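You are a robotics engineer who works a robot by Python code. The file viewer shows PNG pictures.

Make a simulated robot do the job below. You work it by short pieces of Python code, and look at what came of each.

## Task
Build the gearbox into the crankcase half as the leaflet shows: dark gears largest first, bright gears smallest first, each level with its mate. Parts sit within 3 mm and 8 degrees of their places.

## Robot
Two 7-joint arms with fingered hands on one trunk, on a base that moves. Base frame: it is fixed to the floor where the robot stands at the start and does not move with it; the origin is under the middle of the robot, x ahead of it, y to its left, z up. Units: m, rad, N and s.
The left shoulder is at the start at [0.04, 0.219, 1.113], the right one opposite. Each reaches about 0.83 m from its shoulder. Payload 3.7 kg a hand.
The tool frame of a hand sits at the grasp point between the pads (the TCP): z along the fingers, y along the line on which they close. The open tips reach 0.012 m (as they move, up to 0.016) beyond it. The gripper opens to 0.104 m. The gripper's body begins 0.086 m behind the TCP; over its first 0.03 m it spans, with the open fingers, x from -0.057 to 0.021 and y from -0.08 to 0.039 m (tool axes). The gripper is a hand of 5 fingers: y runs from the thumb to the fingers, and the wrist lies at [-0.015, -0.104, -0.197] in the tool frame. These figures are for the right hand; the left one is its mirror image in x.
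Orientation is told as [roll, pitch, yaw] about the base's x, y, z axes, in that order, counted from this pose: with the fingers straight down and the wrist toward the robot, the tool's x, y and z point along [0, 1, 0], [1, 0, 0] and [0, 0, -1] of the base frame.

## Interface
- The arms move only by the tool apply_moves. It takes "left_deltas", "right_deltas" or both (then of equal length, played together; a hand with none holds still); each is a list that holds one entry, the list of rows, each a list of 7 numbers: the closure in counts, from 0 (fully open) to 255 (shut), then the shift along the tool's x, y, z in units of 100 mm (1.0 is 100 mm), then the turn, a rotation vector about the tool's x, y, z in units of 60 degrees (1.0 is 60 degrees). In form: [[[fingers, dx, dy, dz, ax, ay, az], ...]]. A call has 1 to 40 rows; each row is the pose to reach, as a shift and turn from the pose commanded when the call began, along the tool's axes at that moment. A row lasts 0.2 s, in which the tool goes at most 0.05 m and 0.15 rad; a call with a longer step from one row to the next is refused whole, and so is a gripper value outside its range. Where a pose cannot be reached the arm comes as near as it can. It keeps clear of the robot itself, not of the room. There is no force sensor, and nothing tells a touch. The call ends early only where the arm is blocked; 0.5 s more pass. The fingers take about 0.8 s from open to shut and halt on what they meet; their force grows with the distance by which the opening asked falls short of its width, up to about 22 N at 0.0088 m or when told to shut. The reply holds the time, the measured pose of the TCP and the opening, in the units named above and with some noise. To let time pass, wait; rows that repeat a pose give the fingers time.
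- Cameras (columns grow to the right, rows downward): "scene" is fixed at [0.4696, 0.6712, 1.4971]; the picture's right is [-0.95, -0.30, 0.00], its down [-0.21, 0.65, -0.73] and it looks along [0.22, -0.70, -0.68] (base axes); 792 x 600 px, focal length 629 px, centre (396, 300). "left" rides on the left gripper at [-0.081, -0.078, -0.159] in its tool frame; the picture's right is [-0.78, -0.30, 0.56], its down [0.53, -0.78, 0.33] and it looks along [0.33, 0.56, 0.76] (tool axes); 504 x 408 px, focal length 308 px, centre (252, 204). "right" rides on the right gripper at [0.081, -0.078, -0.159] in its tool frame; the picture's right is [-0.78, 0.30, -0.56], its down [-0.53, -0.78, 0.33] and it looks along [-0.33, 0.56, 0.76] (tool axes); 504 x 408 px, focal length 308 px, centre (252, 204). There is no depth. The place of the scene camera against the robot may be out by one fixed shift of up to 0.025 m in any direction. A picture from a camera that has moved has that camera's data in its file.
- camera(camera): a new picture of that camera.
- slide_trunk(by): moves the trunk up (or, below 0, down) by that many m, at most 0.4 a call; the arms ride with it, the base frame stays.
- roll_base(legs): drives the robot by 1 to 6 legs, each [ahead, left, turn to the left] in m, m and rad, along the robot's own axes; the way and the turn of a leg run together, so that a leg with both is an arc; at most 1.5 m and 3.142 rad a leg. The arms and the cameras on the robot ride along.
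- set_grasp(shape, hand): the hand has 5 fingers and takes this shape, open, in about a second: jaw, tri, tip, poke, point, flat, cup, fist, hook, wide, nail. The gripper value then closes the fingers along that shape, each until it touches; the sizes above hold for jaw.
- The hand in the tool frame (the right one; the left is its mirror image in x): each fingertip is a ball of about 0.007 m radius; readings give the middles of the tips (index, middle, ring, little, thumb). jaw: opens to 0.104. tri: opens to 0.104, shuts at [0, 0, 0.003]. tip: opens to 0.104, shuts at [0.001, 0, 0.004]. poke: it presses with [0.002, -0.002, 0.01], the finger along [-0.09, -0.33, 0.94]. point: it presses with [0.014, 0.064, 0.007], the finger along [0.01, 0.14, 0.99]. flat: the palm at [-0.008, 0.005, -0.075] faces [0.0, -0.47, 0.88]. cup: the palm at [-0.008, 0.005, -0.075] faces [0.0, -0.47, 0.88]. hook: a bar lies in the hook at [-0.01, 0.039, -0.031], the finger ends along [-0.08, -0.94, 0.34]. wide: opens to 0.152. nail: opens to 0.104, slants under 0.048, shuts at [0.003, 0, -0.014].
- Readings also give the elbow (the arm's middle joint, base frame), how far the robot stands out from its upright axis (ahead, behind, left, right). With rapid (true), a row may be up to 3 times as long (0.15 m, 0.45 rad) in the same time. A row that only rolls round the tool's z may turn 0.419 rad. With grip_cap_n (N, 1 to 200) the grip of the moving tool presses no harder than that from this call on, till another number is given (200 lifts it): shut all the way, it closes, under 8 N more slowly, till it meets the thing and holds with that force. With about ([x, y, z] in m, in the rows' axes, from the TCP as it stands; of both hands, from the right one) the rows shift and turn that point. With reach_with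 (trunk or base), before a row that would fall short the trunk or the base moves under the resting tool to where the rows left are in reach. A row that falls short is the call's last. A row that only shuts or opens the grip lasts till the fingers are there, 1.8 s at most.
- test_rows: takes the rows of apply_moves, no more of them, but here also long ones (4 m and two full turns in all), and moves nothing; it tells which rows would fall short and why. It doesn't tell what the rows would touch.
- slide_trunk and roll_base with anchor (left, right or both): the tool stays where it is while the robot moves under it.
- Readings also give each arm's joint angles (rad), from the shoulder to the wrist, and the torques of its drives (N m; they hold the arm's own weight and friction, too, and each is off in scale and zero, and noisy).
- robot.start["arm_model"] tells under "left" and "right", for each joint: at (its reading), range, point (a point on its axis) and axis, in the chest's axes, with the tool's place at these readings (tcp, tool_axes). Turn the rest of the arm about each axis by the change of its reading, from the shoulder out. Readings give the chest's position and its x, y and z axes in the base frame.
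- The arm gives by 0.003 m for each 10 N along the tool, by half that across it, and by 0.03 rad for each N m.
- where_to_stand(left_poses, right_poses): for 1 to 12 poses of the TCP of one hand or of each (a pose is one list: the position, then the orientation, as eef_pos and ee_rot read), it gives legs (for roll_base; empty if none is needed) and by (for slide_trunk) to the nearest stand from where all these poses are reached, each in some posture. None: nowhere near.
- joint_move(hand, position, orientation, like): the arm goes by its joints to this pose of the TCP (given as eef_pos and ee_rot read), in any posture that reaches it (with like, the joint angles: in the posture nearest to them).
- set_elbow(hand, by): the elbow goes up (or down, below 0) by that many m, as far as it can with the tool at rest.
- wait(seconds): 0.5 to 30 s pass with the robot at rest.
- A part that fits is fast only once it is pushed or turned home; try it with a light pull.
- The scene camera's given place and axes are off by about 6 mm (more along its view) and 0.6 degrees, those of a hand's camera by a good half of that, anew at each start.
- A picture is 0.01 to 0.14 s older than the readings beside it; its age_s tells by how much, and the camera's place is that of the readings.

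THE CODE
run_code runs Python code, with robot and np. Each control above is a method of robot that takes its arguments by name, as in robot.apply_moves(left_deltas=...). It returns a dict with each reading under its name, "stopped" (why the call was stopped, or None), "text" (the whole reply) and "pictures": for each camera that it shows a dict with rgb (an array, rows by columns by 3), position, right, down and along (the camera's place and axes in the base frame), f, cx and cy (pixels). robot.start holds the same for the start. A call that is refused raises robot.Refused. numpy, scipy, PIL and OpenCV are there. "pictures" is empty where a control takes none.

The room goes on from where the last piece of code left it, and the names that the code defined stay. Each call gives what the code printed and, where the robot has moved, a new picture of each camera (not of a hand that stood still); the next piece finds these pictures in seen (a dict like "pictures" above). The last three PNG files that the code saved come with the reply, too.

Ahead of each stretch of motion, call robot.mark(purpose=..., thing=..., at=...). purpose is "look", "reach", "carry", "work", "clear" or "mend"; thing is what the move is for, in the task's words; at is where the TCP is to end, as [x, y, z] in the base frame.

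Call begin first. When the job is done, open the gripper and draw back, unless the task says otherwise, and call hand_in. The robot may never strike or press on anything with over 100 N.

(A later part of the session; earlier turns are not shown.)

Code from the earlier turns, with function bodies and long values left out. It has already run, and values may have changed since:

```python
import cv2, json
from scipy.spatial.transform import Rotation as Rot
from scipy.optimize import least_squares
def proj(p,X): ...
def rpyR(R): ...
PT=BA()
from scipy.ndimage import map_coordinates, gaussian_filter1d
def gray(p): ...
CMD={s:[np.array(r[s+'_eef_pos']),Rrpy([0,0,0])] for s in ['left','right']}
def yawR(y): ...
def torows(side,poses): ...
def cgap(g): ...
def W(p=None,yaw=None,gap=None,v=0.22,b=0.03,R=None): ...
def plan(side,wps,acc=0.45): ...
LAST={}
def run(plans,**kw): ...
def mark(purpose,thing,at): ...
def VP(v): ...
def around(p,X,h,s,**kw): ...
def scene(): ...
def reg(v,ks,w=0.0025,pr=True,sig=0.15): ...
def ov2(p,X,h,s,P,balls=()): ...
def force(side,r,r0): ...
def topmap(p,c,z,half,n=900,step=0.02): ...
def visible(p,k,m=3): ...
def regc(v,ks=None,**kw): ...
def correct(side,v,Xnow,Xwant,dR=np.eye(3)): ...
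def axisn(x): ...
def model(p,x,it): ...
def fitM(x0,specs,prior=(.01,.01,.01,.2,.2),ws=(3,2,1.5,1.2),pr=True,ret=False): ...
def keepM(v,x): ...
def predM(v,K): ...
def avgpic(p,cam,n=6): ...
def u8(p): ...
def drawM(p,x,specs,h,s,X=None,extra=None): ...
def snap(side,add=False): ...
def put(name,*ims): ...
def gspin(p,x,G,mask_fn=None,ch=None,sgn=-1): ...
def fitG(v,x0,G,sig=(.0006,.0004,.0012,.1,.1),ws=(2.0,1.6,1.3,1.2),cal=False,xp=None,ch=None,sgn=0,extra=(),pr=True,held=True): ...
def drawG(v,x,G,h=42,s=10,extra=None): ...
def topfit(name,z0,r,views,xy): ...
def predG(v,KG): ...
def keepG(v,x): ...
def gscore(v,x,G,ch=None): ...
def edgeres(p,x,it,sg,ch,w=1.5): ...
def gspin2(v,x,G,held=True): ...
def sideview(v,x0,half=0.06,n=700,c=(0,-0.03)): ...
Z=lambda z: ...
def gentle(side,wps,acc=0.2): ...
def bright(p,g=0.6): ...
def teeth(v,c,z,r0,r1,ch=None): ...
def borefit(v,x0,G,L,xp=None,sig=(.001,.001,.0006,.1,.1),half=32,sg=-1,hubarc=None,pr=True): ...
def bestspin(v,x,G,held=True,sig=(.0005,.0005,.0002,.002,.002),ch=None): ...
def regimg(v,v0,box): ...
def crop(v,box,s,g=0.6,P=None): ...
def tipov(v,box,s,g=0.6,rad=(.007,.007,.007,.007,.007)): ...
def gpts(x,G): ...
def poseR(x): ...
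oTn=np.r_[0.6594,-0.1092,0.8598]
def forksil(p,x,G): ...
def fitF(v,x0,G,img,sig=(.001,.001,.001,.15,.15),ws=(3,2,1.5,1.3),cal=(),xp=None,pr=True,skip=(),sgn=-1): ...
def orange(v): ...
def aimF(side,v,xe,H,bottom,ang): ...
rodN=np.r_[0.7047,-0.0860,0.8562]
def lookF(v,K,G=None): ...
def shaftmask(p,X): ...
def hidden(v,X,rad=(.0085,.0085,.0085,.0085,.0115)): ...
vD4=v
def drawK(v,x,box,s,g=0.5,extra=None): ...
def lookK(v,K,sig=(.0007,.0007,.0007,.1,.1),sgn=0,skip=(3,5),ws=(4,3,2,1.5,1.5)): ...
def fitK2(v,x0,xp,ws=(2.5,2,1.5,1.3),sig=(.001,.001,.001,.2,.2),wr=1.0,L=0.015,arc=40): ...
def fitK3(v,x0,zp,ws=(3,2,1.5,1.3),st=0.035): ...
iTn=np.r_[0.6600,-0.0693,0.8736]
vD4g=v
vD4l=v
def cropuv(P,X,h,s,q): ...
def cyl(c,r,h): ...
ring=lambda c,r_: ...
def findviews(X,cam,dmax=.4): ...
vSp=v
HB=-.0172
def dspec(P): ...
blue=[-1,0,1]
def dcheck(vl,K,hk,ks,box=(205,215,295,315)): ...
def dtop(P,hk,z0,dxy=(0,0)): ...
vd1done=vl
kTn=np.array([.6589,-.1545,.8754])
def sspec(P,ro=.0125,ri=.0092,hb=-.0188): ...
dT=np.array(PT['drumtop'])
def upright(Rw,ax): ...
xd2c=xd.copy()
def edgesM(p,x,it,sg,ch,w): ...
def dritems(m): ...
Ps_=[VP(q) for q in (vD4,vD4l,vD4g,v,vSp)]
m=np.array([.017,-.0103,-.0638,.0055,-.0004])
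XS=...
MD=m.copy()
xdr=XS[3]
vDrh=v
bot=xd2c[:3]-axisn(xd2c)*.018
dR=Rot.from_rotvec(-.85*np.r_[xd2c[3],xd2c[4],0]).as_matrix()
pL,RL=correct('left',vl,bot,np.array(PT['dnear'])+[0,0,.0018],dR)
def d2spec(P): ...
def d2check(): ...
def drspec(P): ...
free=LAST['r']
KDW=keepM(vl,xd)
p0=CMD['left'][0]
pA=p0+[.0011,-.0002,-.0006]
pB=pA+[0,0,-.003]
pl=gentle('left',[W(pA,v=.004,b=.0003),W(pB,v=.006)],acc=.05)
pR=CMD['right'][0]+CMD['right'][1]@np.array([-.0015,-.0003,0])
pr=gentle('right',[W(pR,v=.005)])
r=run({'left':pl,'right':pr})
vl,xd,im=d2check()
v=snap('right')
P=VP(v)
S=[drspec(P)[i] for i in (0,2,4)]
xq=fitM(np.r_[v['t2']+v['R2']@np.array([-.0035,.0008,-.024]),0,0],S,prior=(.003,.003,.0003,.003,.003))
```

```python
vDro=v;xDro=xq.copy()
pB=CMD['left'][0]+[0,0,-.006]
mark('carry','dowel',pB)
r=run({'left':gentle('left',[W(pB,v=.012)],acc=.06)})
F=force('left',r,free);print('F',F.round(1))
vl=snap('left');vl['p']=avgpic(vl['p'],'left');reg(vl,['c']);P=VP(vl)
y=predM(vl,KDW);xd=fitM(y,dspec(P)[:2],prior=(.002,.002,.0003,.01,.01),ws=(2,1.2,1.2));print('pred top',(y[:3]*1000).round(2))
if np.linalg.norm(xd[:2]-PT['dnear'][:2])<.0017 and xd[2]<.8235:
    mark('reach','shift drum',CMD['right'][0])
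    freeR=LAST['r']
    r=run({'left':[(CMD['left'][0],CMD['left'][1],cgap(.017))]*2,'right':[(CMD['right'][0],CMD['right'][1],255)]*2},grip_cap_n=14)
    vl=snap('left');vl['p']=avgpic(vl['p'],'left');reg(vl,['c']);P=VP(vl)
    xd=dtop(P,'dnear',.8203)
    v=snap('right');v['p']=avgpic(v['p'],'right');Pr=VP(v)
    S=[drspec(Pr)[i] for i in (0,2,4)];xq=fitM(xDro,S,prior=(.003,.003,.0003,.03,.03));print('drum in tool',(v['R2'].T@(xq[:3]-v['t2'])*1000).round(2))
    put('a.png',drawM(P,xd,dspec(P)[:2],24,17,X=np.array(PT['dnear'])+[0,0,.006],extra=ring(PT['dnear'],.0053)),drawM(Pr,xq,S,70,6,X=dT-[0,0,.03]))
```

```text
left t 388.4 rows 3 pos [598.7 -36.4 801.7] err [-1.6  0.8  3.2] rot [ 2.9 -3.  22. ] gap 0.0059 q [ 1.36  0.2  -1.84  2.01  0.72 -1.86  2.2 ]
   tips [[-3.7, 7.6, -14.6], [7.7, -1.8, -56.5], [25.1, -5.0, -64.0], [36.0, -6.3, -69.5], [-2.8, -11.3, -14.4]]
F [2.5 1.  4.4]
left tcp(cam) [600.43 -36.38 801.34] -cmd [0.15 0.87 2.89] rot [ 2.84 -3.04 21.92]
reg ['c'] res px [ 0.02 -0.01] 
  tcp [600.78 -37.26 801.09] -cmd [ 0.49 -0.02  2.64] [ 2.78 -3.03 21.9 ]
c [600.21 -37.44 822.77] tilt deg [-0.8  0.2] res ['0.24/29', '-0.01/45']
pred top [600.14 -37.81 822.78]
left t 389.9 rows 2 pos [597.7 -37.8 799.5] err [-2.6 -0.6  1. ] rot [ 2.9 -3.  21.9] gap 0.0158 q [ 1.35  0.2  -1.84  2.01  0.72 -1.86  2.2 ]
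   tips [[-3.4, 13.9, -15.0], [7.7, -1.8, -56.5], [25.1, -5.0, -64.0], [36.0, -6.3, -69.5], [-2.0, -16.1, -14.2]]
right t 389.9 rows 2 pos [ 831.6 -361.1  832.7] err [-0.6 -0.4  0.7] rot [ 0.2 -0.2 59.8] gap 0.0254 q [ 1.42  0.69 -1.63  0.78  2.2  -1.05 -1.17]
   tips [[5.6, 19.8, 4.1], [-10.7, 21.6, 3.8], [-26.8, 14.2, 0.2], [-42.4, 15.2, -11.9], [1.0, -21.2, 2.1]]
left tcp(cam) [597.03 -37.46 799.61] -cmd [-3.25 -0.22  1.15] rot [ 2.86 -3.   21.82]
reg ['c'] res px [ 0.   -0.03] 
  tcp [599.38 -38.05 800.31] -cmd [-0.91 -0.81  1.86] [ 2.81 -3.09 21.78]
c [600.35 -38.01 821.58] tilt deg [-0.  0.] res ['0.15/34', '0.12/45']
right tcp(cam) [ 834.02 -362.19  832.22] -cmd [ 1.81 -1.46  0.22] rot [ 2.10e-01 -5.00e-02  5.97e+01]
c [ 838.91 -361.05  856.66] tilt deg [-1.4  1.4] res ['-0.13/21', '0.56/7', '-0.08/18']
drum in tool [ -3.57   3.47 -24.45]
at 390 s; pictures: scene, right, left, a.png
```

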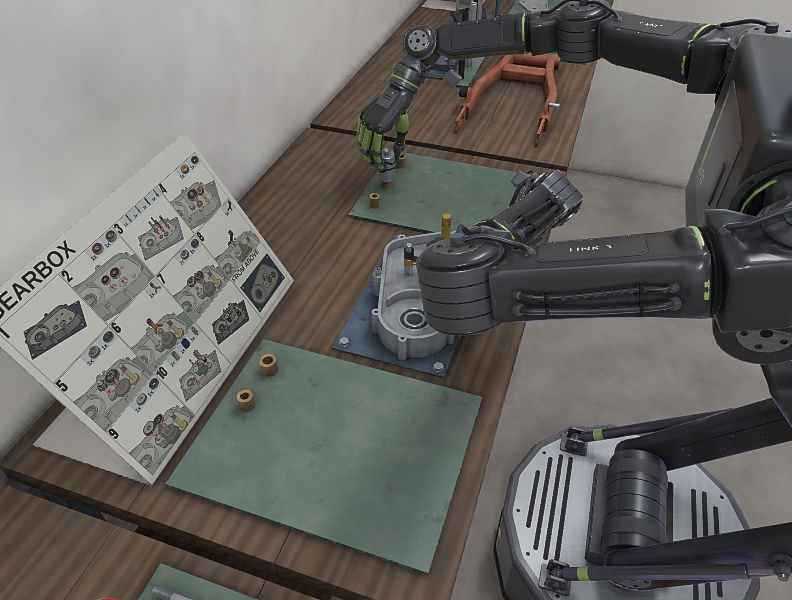

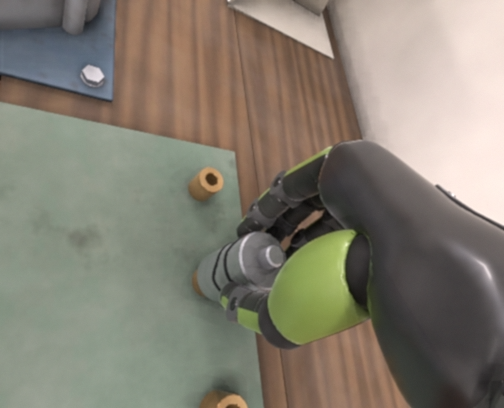

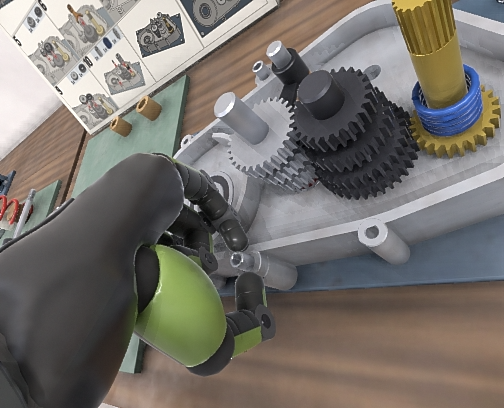

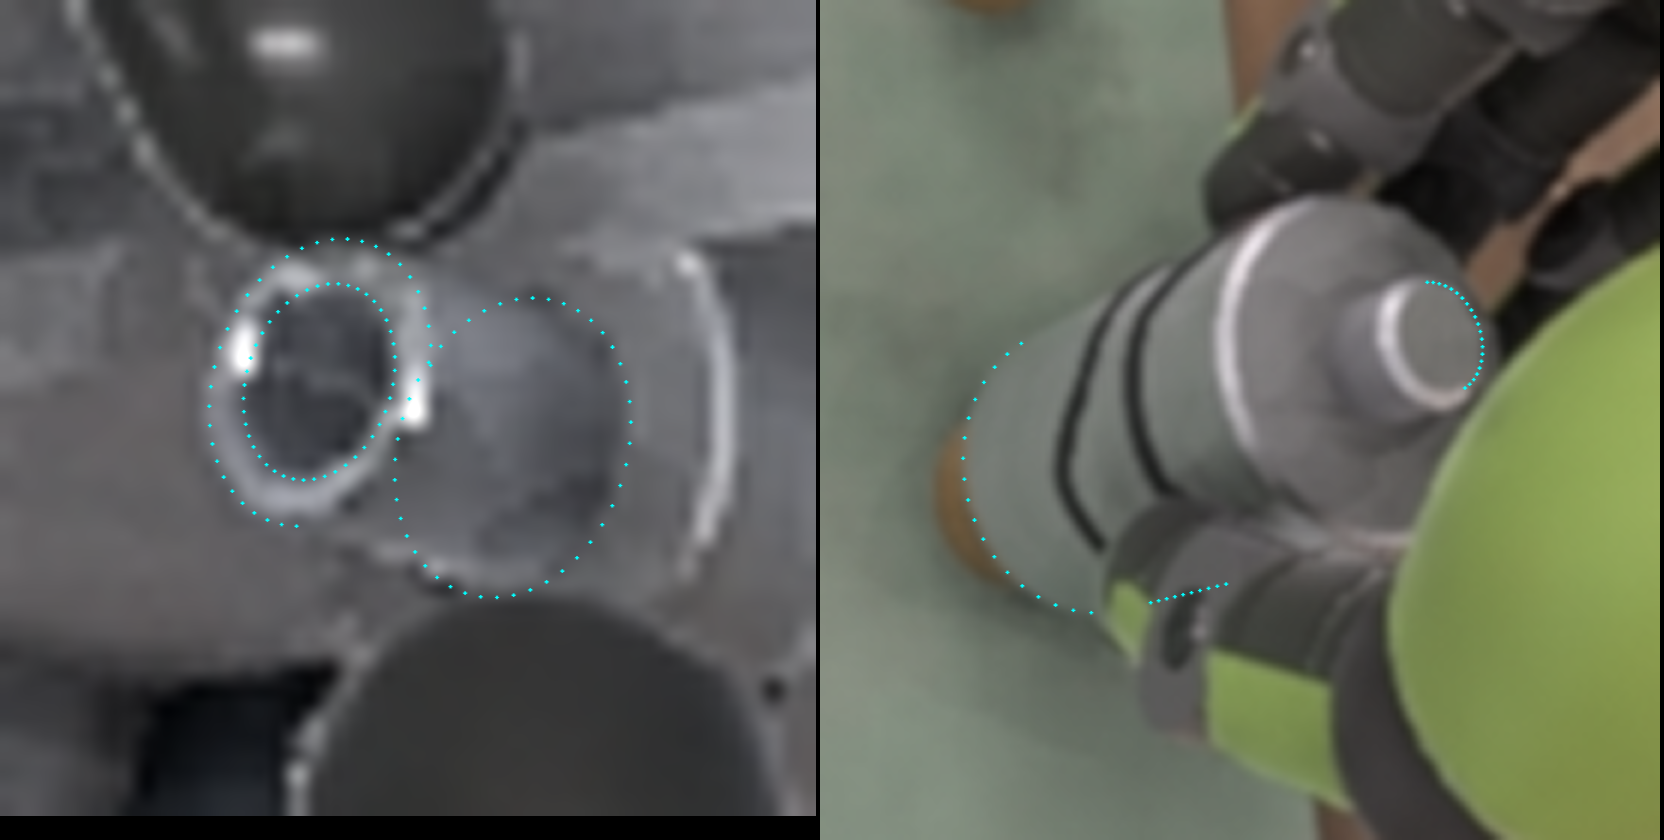

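```python
vd2done=vl;vDrg=v;xDrg=xq.copy();KDR=keepM(v,xq)
p0,R_=CMD['left']
pL=np.array([.60,.33,.87])
wL=[W(p0+R_@np.array([0,.001,0])+[0,0,.016],gap=.024,v=.06,b=.004),W([p0[0],p0[1]+.01,.862],v=.15,b=.03),W(pL,yaw=0,gap=.06)]
pl=plan('left',wL)
p0=CMD['right'][0];pR=p0+axisn(xq)*.04
pr=plan('right',[W(p0+axisn(xq)*.02,v=.025,b=.002),W(pR,v=.06)],acc=.15)
n=len(pl);t=robot.test_rows(left_deltas=[torows('left',pl)]);print(t['text'][:100])
mark('carry','shift drum',pR)
r=run({'right':pr,'left':pl})
print('F',force('right',r,freeR).round(1))
v=snap('right');v['p']=avgpic(v['p'],'right');Pr=VP(v)
sc=scene();sc['p']=avgpic(sc['p'],'scene',10);Ps=VP(sc)
y=predM(v,KDR);S=[drspec(Pr)[i] for i in (0,4)];xq=fitM(y,S,prior=(.003,.003,.0003,.05,.05));print('drum in tool',(v['R2'].T@(xq[:3]-v['t2'])*1000).round(2))
put('a.png',drawM(Pr,xq,S,70,6,X=y[:3]-[0,0,.03]),around(u8(bright(Ps,.7)),y[:3]-[0,0,.055],35,12))
```

```text
every row is in reach
left fingertips at the last pose, as now bent (base frame): [[0.613, 0.328, 0.
right t 393.8 rows 13 pos [ 833.  -359.1  872.9] err [-0.2  0.6  0.9] rot [ 0.1 -0.1 59.8] gap 0.0239 q [ 1.5   0.71 -1.65  0.82  2.19 -1.1  -1.11]
   tips [[6.1, 19.5, 4.3], [-11.3, 20.4, 3.0], [-26.6, 13.3, -0.3], [-41.2, 15.6, -12.6], [1.0, -21.2, 2.1]]
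left t 393.8 rows 13 pos [599.  330.  870.6] err [-1.   0.   0.6] rot [-0.2  0.1  0.4] gap 0.0594 q [ 1.8   1.67 -1.99  2.21  1.02 -0.9   0.72]
   tips [[0.1, 35.9, -4.7], [8.4, -4.2, -47.1], [24.4, -7.2, -55.2], [37.0, -8.0, -61.8], [0.2, -37.2, -5.7]]
F [-0.7 -0.9 -1.9]
right tcp(cam) [ 834.58 -359.86  872.44] -cmd [ 1.43 -0.14  0.46] rot [1.300e-01 2.000e-02 5.976e+01]
c [ 841.02 -360.26  896.9 ] tilt deg [0.  3.9] res ['-0.05/21', '-0.00/16']
drum in tool [ -5.71   2.89 -24.48]
at 394 s; pictures: scene, right, left, a.png
```

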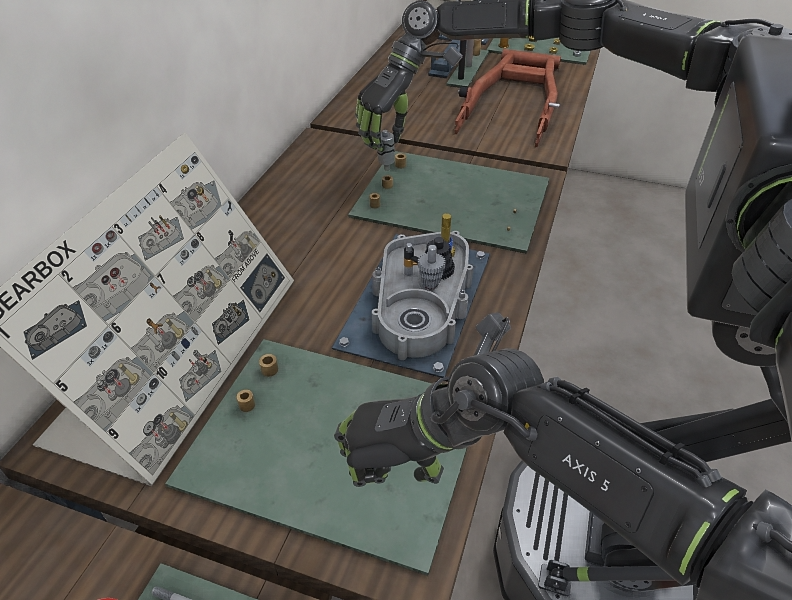

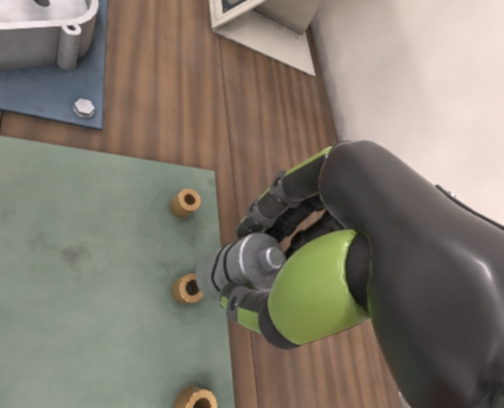

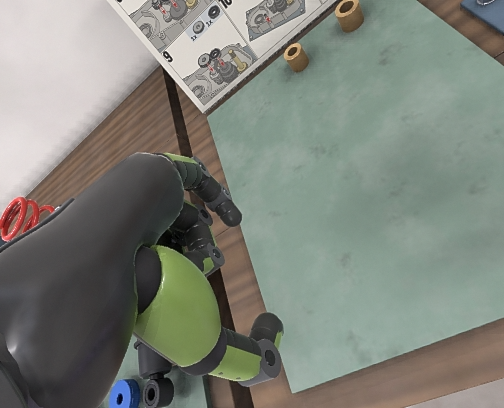

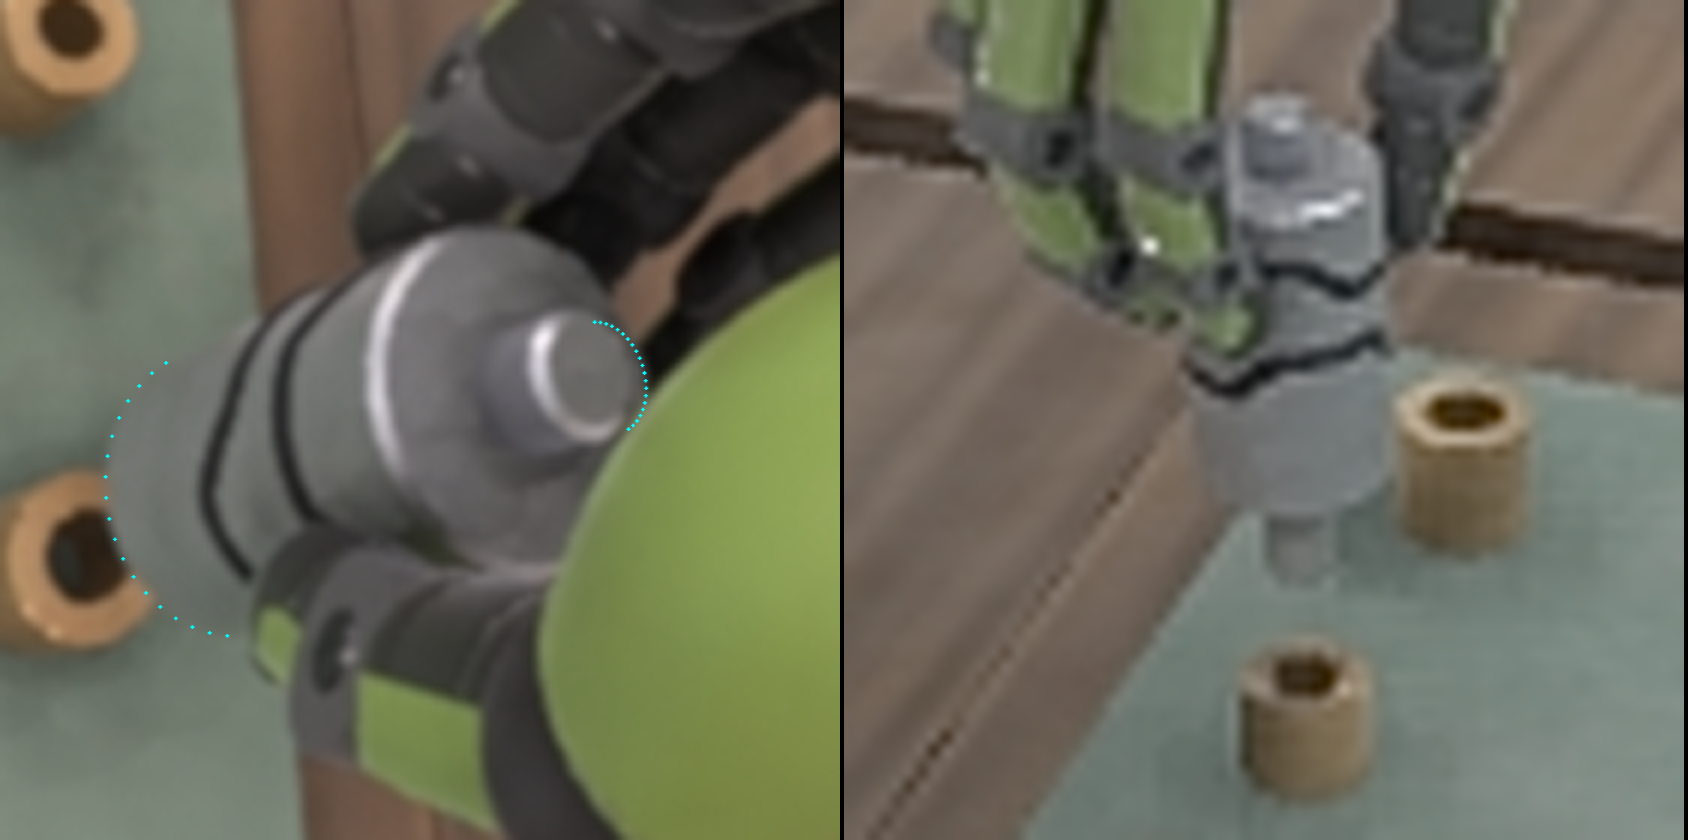

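```python
vDrl=v;scl=sc
def dr2(P,m=None):
    m=m or M2
    return [(P,('a',m['rb'],m['h1'],-70,25),-1,None),(P,('a',m['rp'],m['h0'],-70,80),-1,None),(P,('a',m['rb'],m['h2'],-75,45),0,[1,-2,1]),(P,('a',m['rb'],m['h1'],-125,-95),0,None),(P,('a',m['rb'],m['h2'],-75,45),0,None)]
M2=dict(rb=.0169,h1=-.0115,rp=.0055,h0=-.001,h2=-.0666)
ims=[]
for q,x0 in ((vDrh,xdr),(vDro,xDro),(vDrg,xDrg),(v,predM(v,KDR))):
    P=VP(q);S=[dr2(P)[i] for i in (0,1,3,4)];z=fitM(x0,S,prior=(.003,.003,.0002,.05,.05),ws=(2,1.5,1.2));print('   in tool',(q['R2'].T@(z[:3]-q['t2'])*1000).round(2));ims.append(drawM(P,z,S,56,4,X=z[:3]-[0,0,.03]))
put('a.png',*ims)
Ps=VP(sc)
def drs(P,L=-.085): return [(P,('s',.0169,-.064,-.046,1),0,None),(P,('s',.0169,-.064,-.046,-1),0,None),(P,('a',.0169,-.0666,-70,70),0,None),(P,('a',.0055,-.0005,95,265),0,None),(P,('s',.0055,L+.001,-.078,1),0,None),(P,('s',.0055,L+.001,-.078,-1),0,None),(P,('a',.0055,L,-70,70),0,None)]
put('b.png',drawM(Ps,z,drs(Ps),35,14,X=z[:3]-[0,0,.05]))
```

```text
c [ 834.38 -363.45  856.1 ] tilt deg [ 0.1 -0.8] res ['0.49/12', '-0.23/19', '-0.55/4', '-0.04/16']
   in tool [-1.33  2.61 21.43]
c [ 836.51 -363.45  856.61] tilt deg [ 0.1 -0.5] res ['0.54/12', '-0.30/19', '-0.89/4', '0.03/16']
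   in tool [ -2.49  -0.07 -24.09]
c [ 837.85 -361.41  856.64] tilt deg [-1.1  0.3] res ['0.56/12', '-0.26/19', '-0.59/4', '-0.06/15']
   in tool [ -2.83   2.63 -24.42]
c [ 838.38 -359.91  896.86] tilt deg [-0.1  1.2] res ['0.60/11', '-0.22/19', '-0.53/4', '0.10/13']
   in tool [ -3.25   1.87 -24.43]
at 394 s; pictures: a.png, b.png
```

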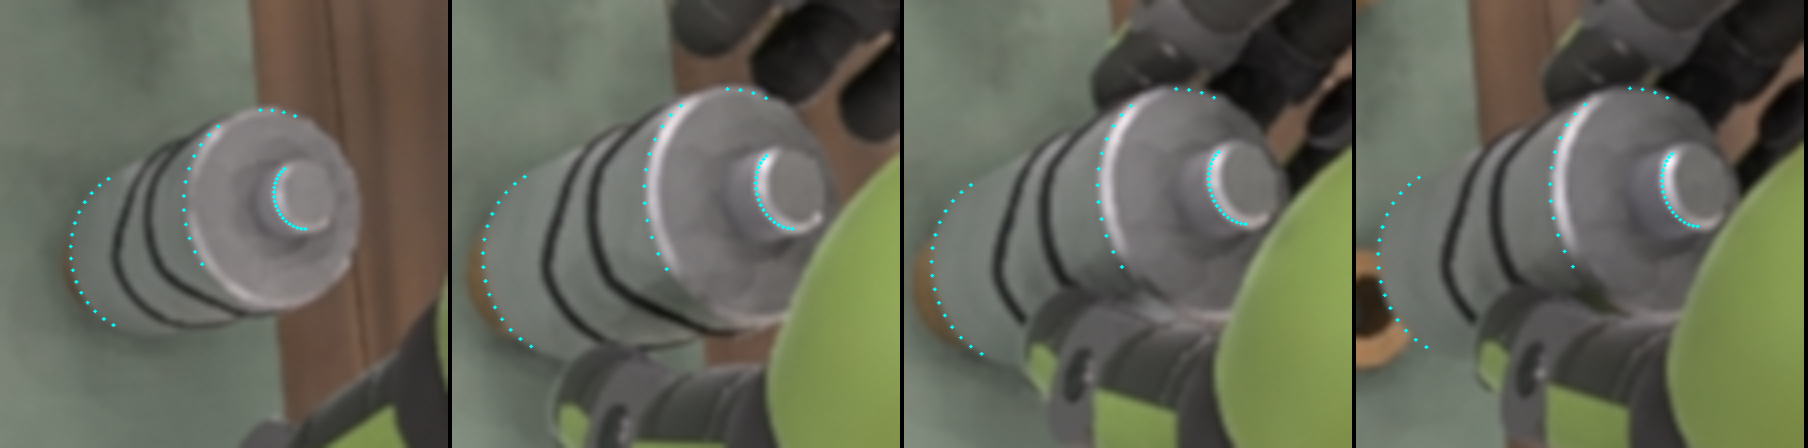

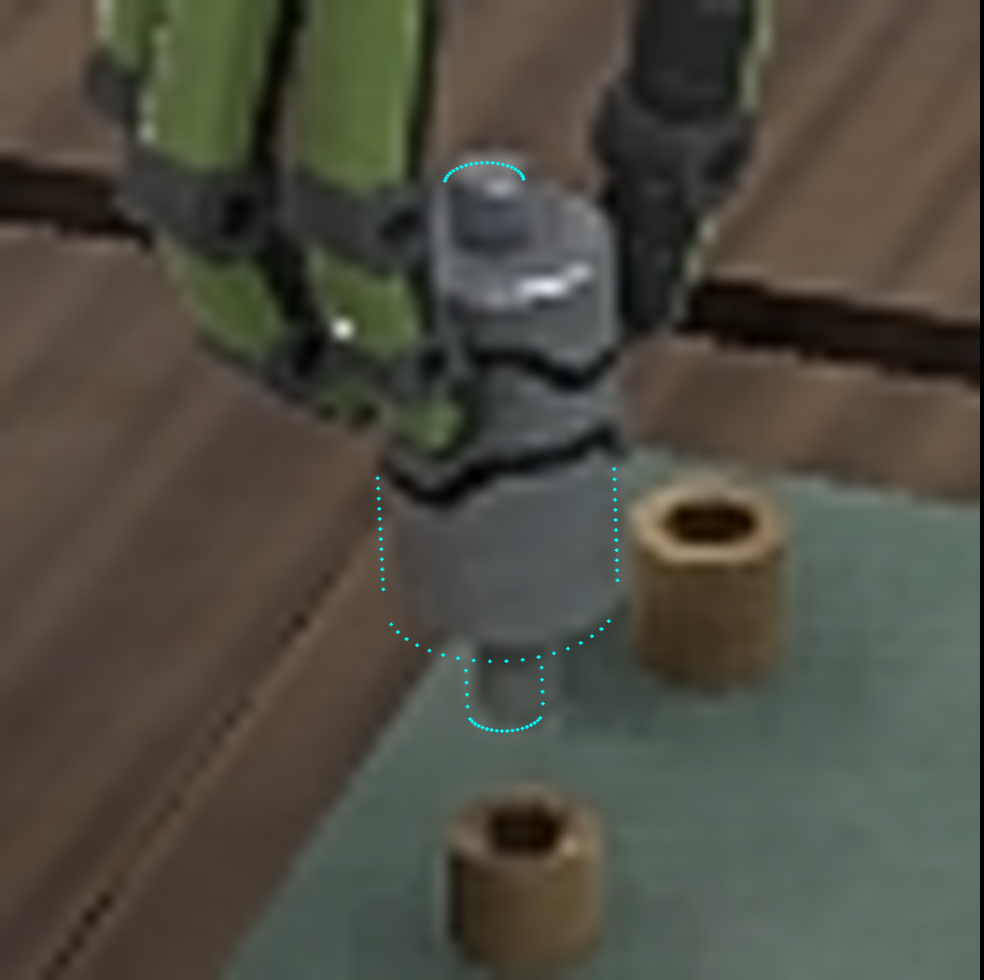

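```python
zb=np.r_[z[:3],z[3]-np.radians(.1),z[4]+np.radians(.6)]
zb[:3]=v['t2']+v['R2']@np.array([-.0035,.002,-.025])
KDR=keepM(v,zb);drloc=v['R2'].T@(zb[:3]-v['t2']);drax=v['R2'].T@axisn(zb);LD=.086
RR=upright(yawR(60),drax);print(np.degrees(rpyR(RR)))
hole=np.array(PT['drum'])
pR=hole+[0,0,.0045+LD]-RR@drloc-np.array([.0018,0,.0005]);print(pR*1000)
P=VP(vd1done);im=topmap(u8(bright(P,.8)),hole,.8113,.07,800)
cv2.circle(im,(400,400),int(.017/.14*800),(0,255,255),1);put('a.png',im)
p0=CMD['right'][0]
wR=[W([p0[0]-.004,p0[1]+.01,.895],v=.1,b=.015),W([pR[0]+.002,pR[1]-.004,.897],R=RR,v=.16,b=.015),W([pR[0],pR[1],.875],v=.06,b=.004),W(pR,v=.04)]
pr=plan('right',wR,acc=.25);print(len(pr))
t=robot.test_rows(right_deltas=[torows('right',pr)]);print(t['text'][:400])
```

```text
[-1.35813765 -1.01806816 60.01206701]
[ 712.76094732 -120.36397411  858.6055566 ]
14
every row is in reach
right fingertips at the last pose, as now bent (base frame): [[0.717, -0.101, 0.855], [0.732, -0.108, 0.855], [0.742, -0.122, 0.86], [0.756, -0.128, 0.872], [0.702, -0.138, 0.855]]
at 394 s; pictures: scene, a.png
```

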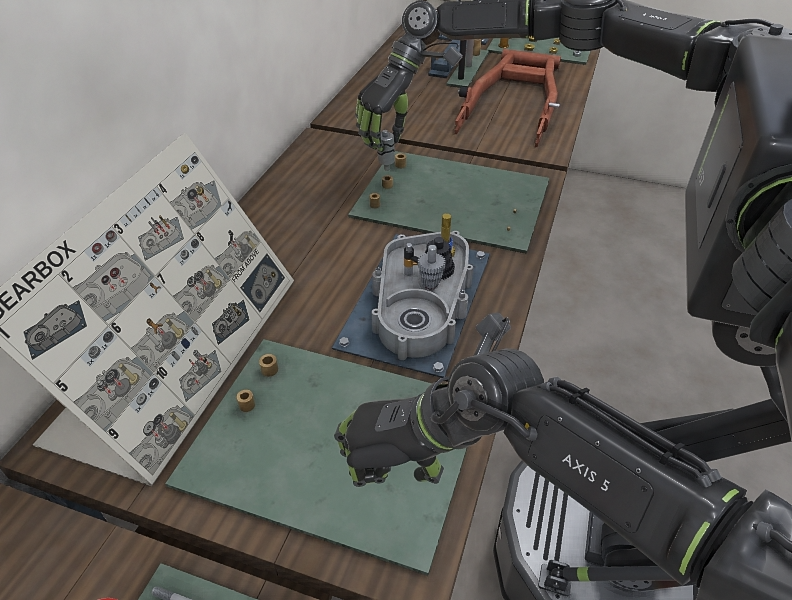

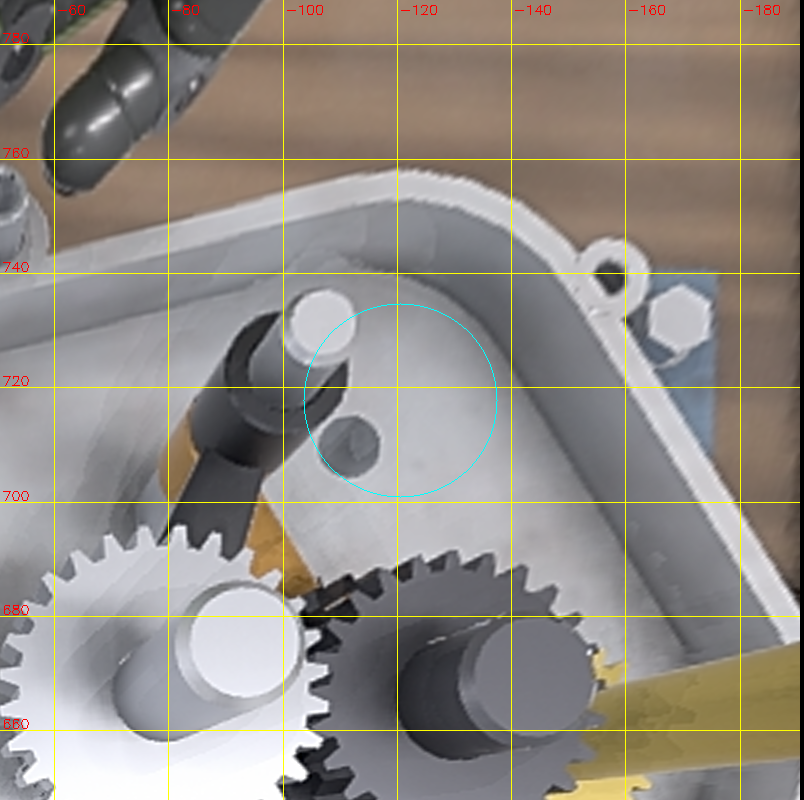

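```python
RR=upright(yawR(50),drax)
pR=hole+[0,0,.0045+LD]-RR@drloc-np.array([.0018,0,.0005]);print(pR*1000)
wR=[W([p0[0]-.004,p0[1]+.01,.895],v=.1,b=.015),W([pR[0]+.002,pR[1]-.004,.897],R=RR,v=.16,b=.015),W([pR[0],pR[1],.875],v=.06,b=.004),W(pR,v=.04)]
pr=plan('right',wR,acc=.25)
t=robot.test_rows(right_deltas=[torows('right',pr)]);print(t['text'][:400])
assert t['text'].startswith('every row')
mark('carry','shift drum',pR)
r=run({'right':pr})
def drcheck(K,pz=.0003):
    v=snap('right');v['p']=avgpic(v['p'],'right');print([k for k in ['f','crank','c','e','d','a','b'] if visible(VP(v),k)]);regc(v,['f','crank','c','e','d']);P=VP(v)
    y=predM(v,K);S=[dr2(P)[i] for i in (0,1,3,4)]
    z=fitM(y,S,prior=(.003,.003,pz,.05,.05),ws=(2.5,1.5,1.2))
    for nm,u in (('pred',y),('fit',z)): print(nm,'foot - hole',((u[:3]-axisn(u)*LD-hole)*1000).round(2),np.degrees(u[3:]).round(1))
    return v,z,drawM(P,z,S,70,6,X=z[:3]-[0,0,.04],extra=ring(hole,.0058))
v,z,im=drcheck(KDR)
sc=scene();sc['p']=avgpic(sc['p'],'scene',10);Ps=VP(sc)
put('a.png',im,drawM(Ps,z,drs(Ps,-LD),35,12,X=z[:3]-[0,0,.045],extra=ring(hole,.0058)))
```

```text
[ 712.82950685 -119.79356668  858.6055566 ]
every row is in reach
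right fingertips at the last pose, as now bent (base frame): [[0.72, -0.101, 0.855], [0.734, -0.111, 0.855], [0.741, -0.127, 0.86], [0.754, -0.135, 0.872], [0.699, -0.136, 0.855]]
right t 397.9 rows 15 pos [ 712.8 -119.9  858.5] err [-0.  -0.1 -0.1] rot [-1.5 -1.  49.9] gap 0.0222 q [ 1.74  0.62 -2.02  1.79  1.32 -0.57  0.45]
   tips [[6.1, 19.5, 4.3], [-12.2, 20.3, 4.0], [-26.6, 13.3, -0.3], [-41.2, 15.6, -12.6], [-0.1, -21.7, 3.0]]
right tcp(cam) [ 713.79 -119.43  857.53] -cmd [ 0.96  0.37 -1.07] rot [-1.35 -1.02 50.01]
['f', 'crank', 'c', 'e', 'a']
reg ['f', 'crank', 'c', 'e'] res px [ 0.    0.16  0.33  0.22  0.   -0.02 -0.24 -0.44] 
  tcp [ 714.47 -120.4   858.35] -cmd [ 1.65 -0.6  -0.26] [-1.41 -1.06 50.08]
c [ 716.93 -121.84  883.43] tilt deg [ 0.5 -1.1] res ['0.53/9', '-0.16/19', '-0.92/3', '-0.06/13']
pred foot - hole [-0.08 -0.6   3.74] [ 0.  -0.1]
fit foot - hole [ 0.78 -0.55  3.74] [ 0.5 -1.1]
at 398 s; pictures: scene, right, a.png
```

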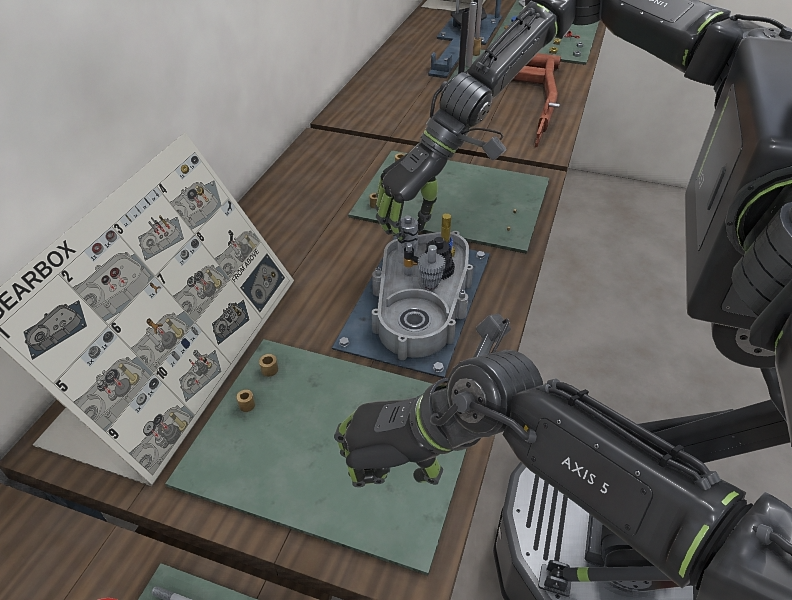

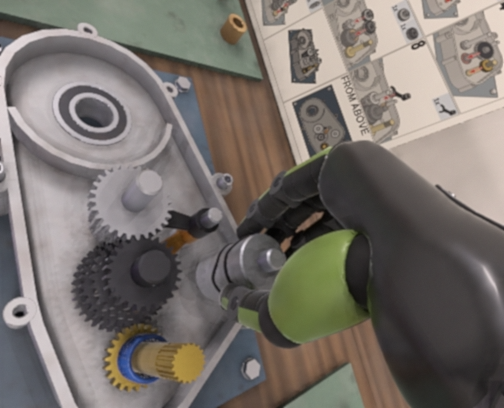

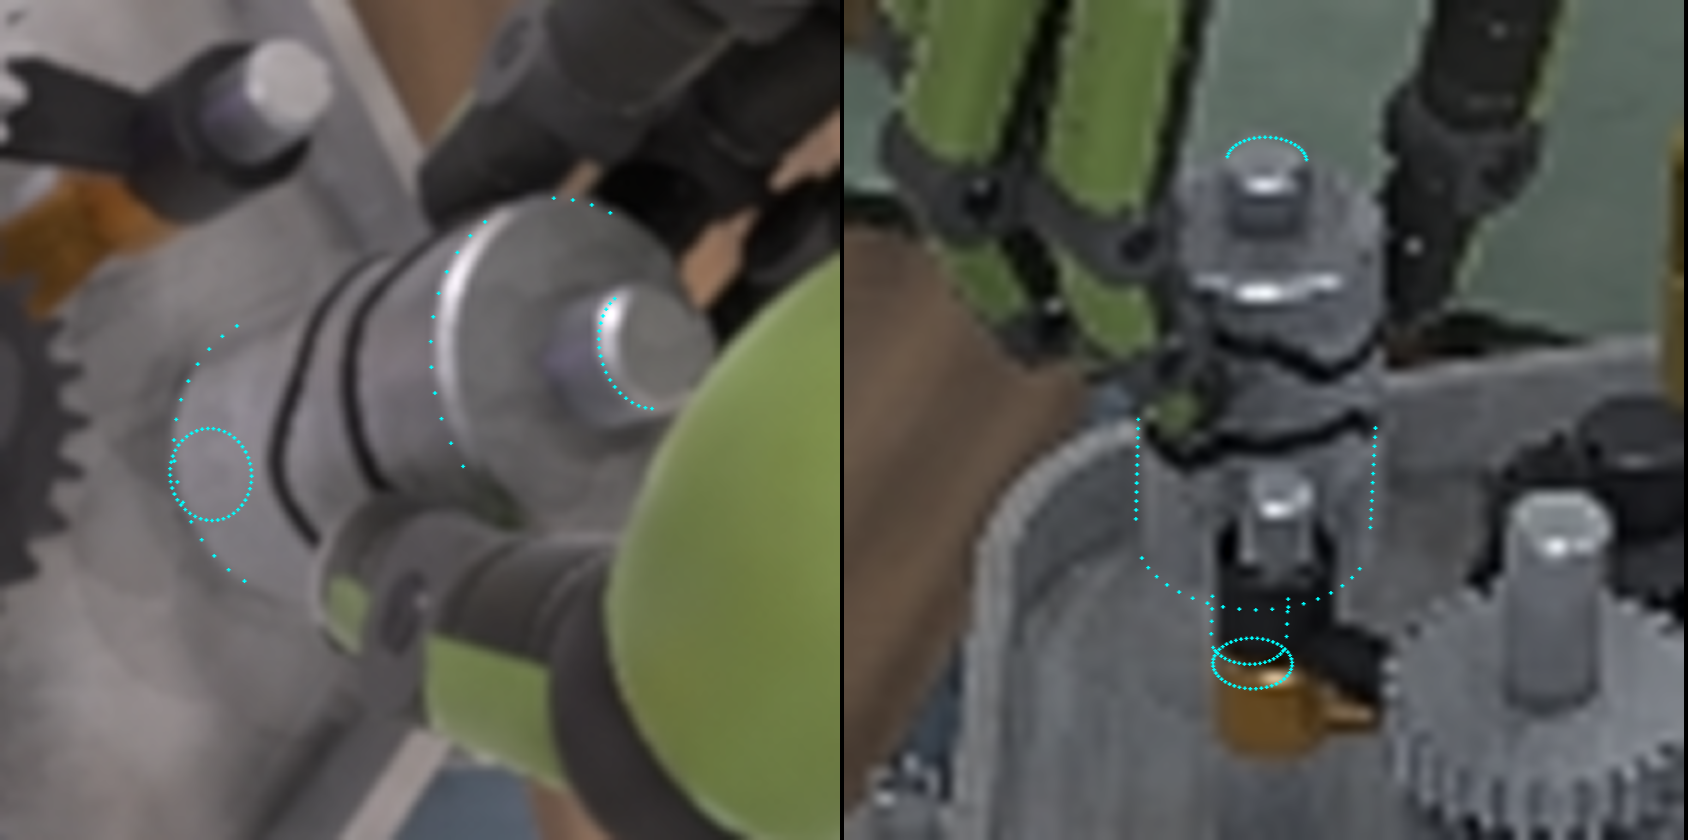

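```python
vDrc=v
v['p']=avgpic(v['p'],'right',16);reg(v,['f','crank','c']);P=VP(v)
bxd=(185,225,295,315)
y=predM(v,KDR);yl=predM(vDrl,KDR)
pts=lambda p,u:np.vstack([model(p,u,i[1])[0] for i in dr2(p)[:4]])
c_=P['rgb'][...,2]+P['rgb'][...,0]-2*P['rgb'][...,1];q=dict(v);q['p']=dict(v['p']);q['p']['rgb']=np.repeat(np.clip(60+c_*12,0,255)[...,None],3,2)
a=cv2.cvtColor(u8(vDrl['p'])['rgb'],cv2.COLOR_RGB2GRAY).astype(np.float32);b=cv2.cvtColor(u8(v['p'])['rgb'],cv2.COLOR_RGB2GRAY).astype(np.float32)
q2=dict(v);q2['p']=dict(v['p']);q2['p']['rgb']=np.dstack([a,b,b])*1.3
put('a.png',crop(vDrl,bxd,6,1.,pts(VP(vDrl),yl)),crop(v,bxd,6,1.,pts(P,y)),crop(q,bxd,6,1.,pts(P,y)))
put('b.png',crop(q2,bxd,7,1.),crop(v,(100,140,260,400),3,.8,np.vstack([ring(kTn,.0073),ring(oTn,.0078),ring(iTn,.0063),ring(rodN,.0045),ring(PT['dow1top'],.0049)])))
print('pred foot - hole',((y[:3]-axisn(y)*LD-hole)*1000).round(2),np.degrees(y[3:]).round(1))
```

```text
reg ['f', 'crank', 'c'] res px [-0.11 -0.07  0.16  0.   -0.01  0.06] 
  tcp [ 714.44 -120.43  858.29] -cmd [ 1.61 -0.64 -0.32] [-1.46 -1.05 50.02]
pred foot - hole [-0.07 -0.68  3.68] [-0.  -0.1]
at 398 s; pictures: a.png, b.png
```

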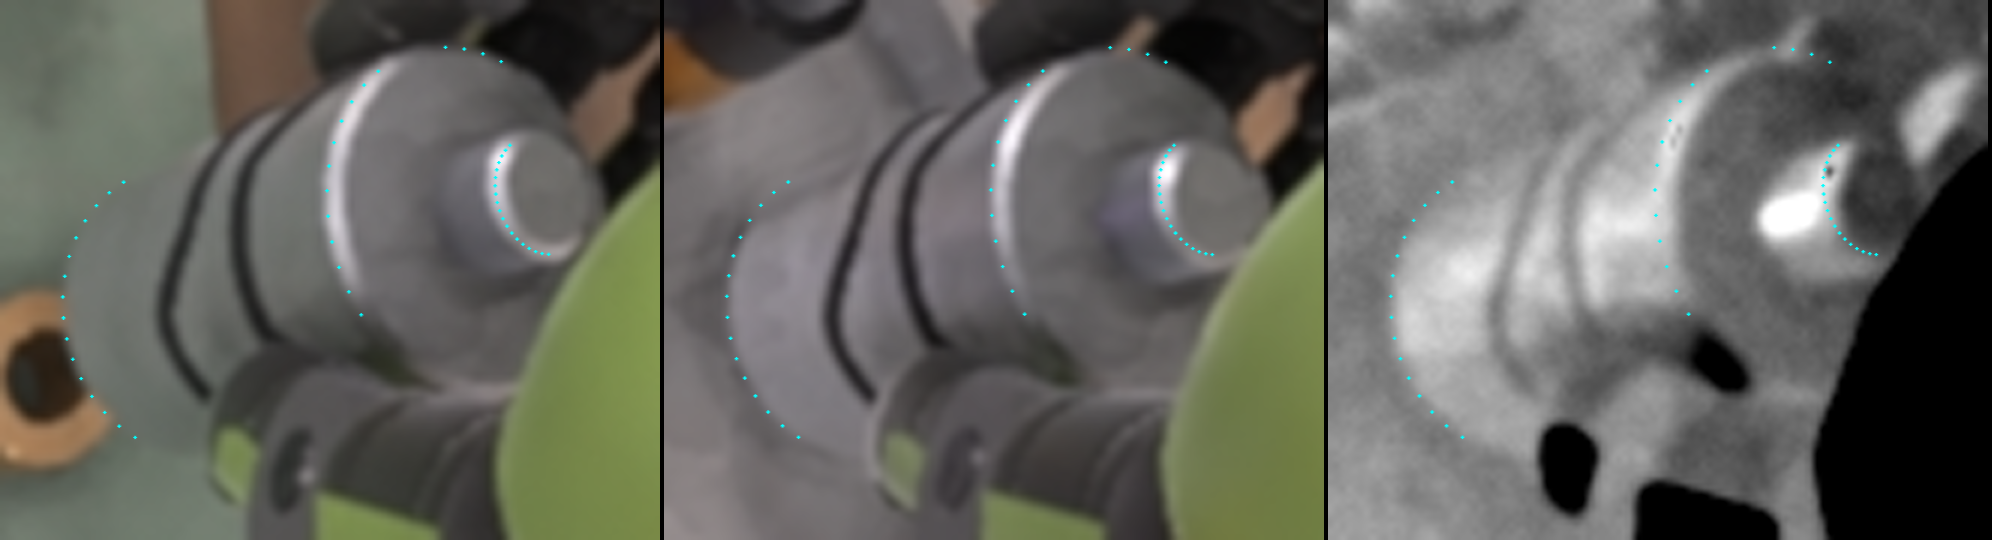

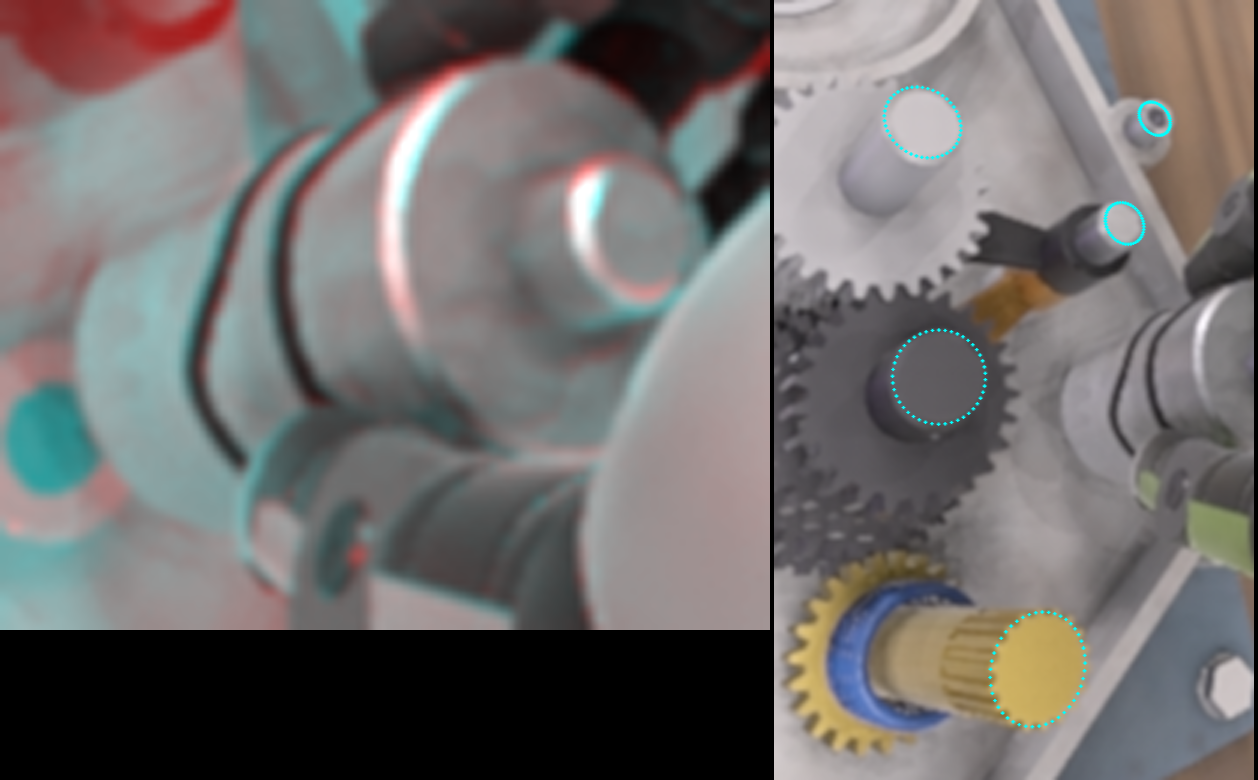

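```python
free=LAST['r']
p0=CMD['right'][0];pA=p0+[-.0001,.0006,-.002];pB=pA+[0,0,-.0065]
mark('carry','shift drum',pB)
r=run({'right':gentle('right',[W(pA,v=.006,b=.0005),W(pB,v=.007)],acc=.05)})
print('F',force('right',r,free).round(1))
v=snap('right');v['p']=avgpic(v['p'],'right',10);reg(v,['f','crank','c']);P=VP(v)
y=predM(v,KDR);print('pred foot - hole',((y[:3]-axisn(y)*LD-hole)*1000).round(2),np.degrees(y[3:]).round(1))
def anag(v0,v1):
    a=cv2.cvtColor(u8(v0['p'])['rgb'],cv2.COLOR_RGB2GRAY).astype(np.float32);b=cv2.cvtColor(u8(v1['p'])['rgb'],cv2.COLOR_RGB2GRAY).astype(np.float32)
    q2=dict(v1);q2['p']=dict(v1['p']);q2['p']['rgb']=np.dstack([a,b,b])*1.3;return q2
put('a.png',crop(v,bxd,7,1.,pts(P,y)),crop(anag(vDrc,v),bxd,7,1.))
```

```text
right t 400.2 rows 7 pos [ 711.8 -118.4  850.3] err [-0.9  0.8  0.2] rot [-1.5 -1.  49.9] gap 0.0225 q [ 1.73  0.62 -2.02  1.79  1.29 -0.57  0.47]
   tips [[6.1, 19.5, 4.3], [-12.2, 20.3, 4.0], [-26.6, 13.3, -0.3], [-41.2, 15.6, -12.6], [-0.1, -21.7, 3.0]]
F [ 1.7  1.8 -2.5]
right tcp(cam) [ 712.3  -119.29  851.58] -cmd [-0.43 -0.1   1.47] rot [-1.39 -1.16 50.06]
reg ['f', 'crank', 'c'] res px [-0.07  0.03  0.07 -0.01  0.   -0.02] 
  tcp [ 713.25 -119.05  850.95] -cmd [0.52 0.15 0.85] [-1.43 -1.17 50.02]
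pred foot - hole [-1.21  0.83 -3.65] [ 0.1 -0.2]
at 400 s; pictures: scene, right, a.png
```

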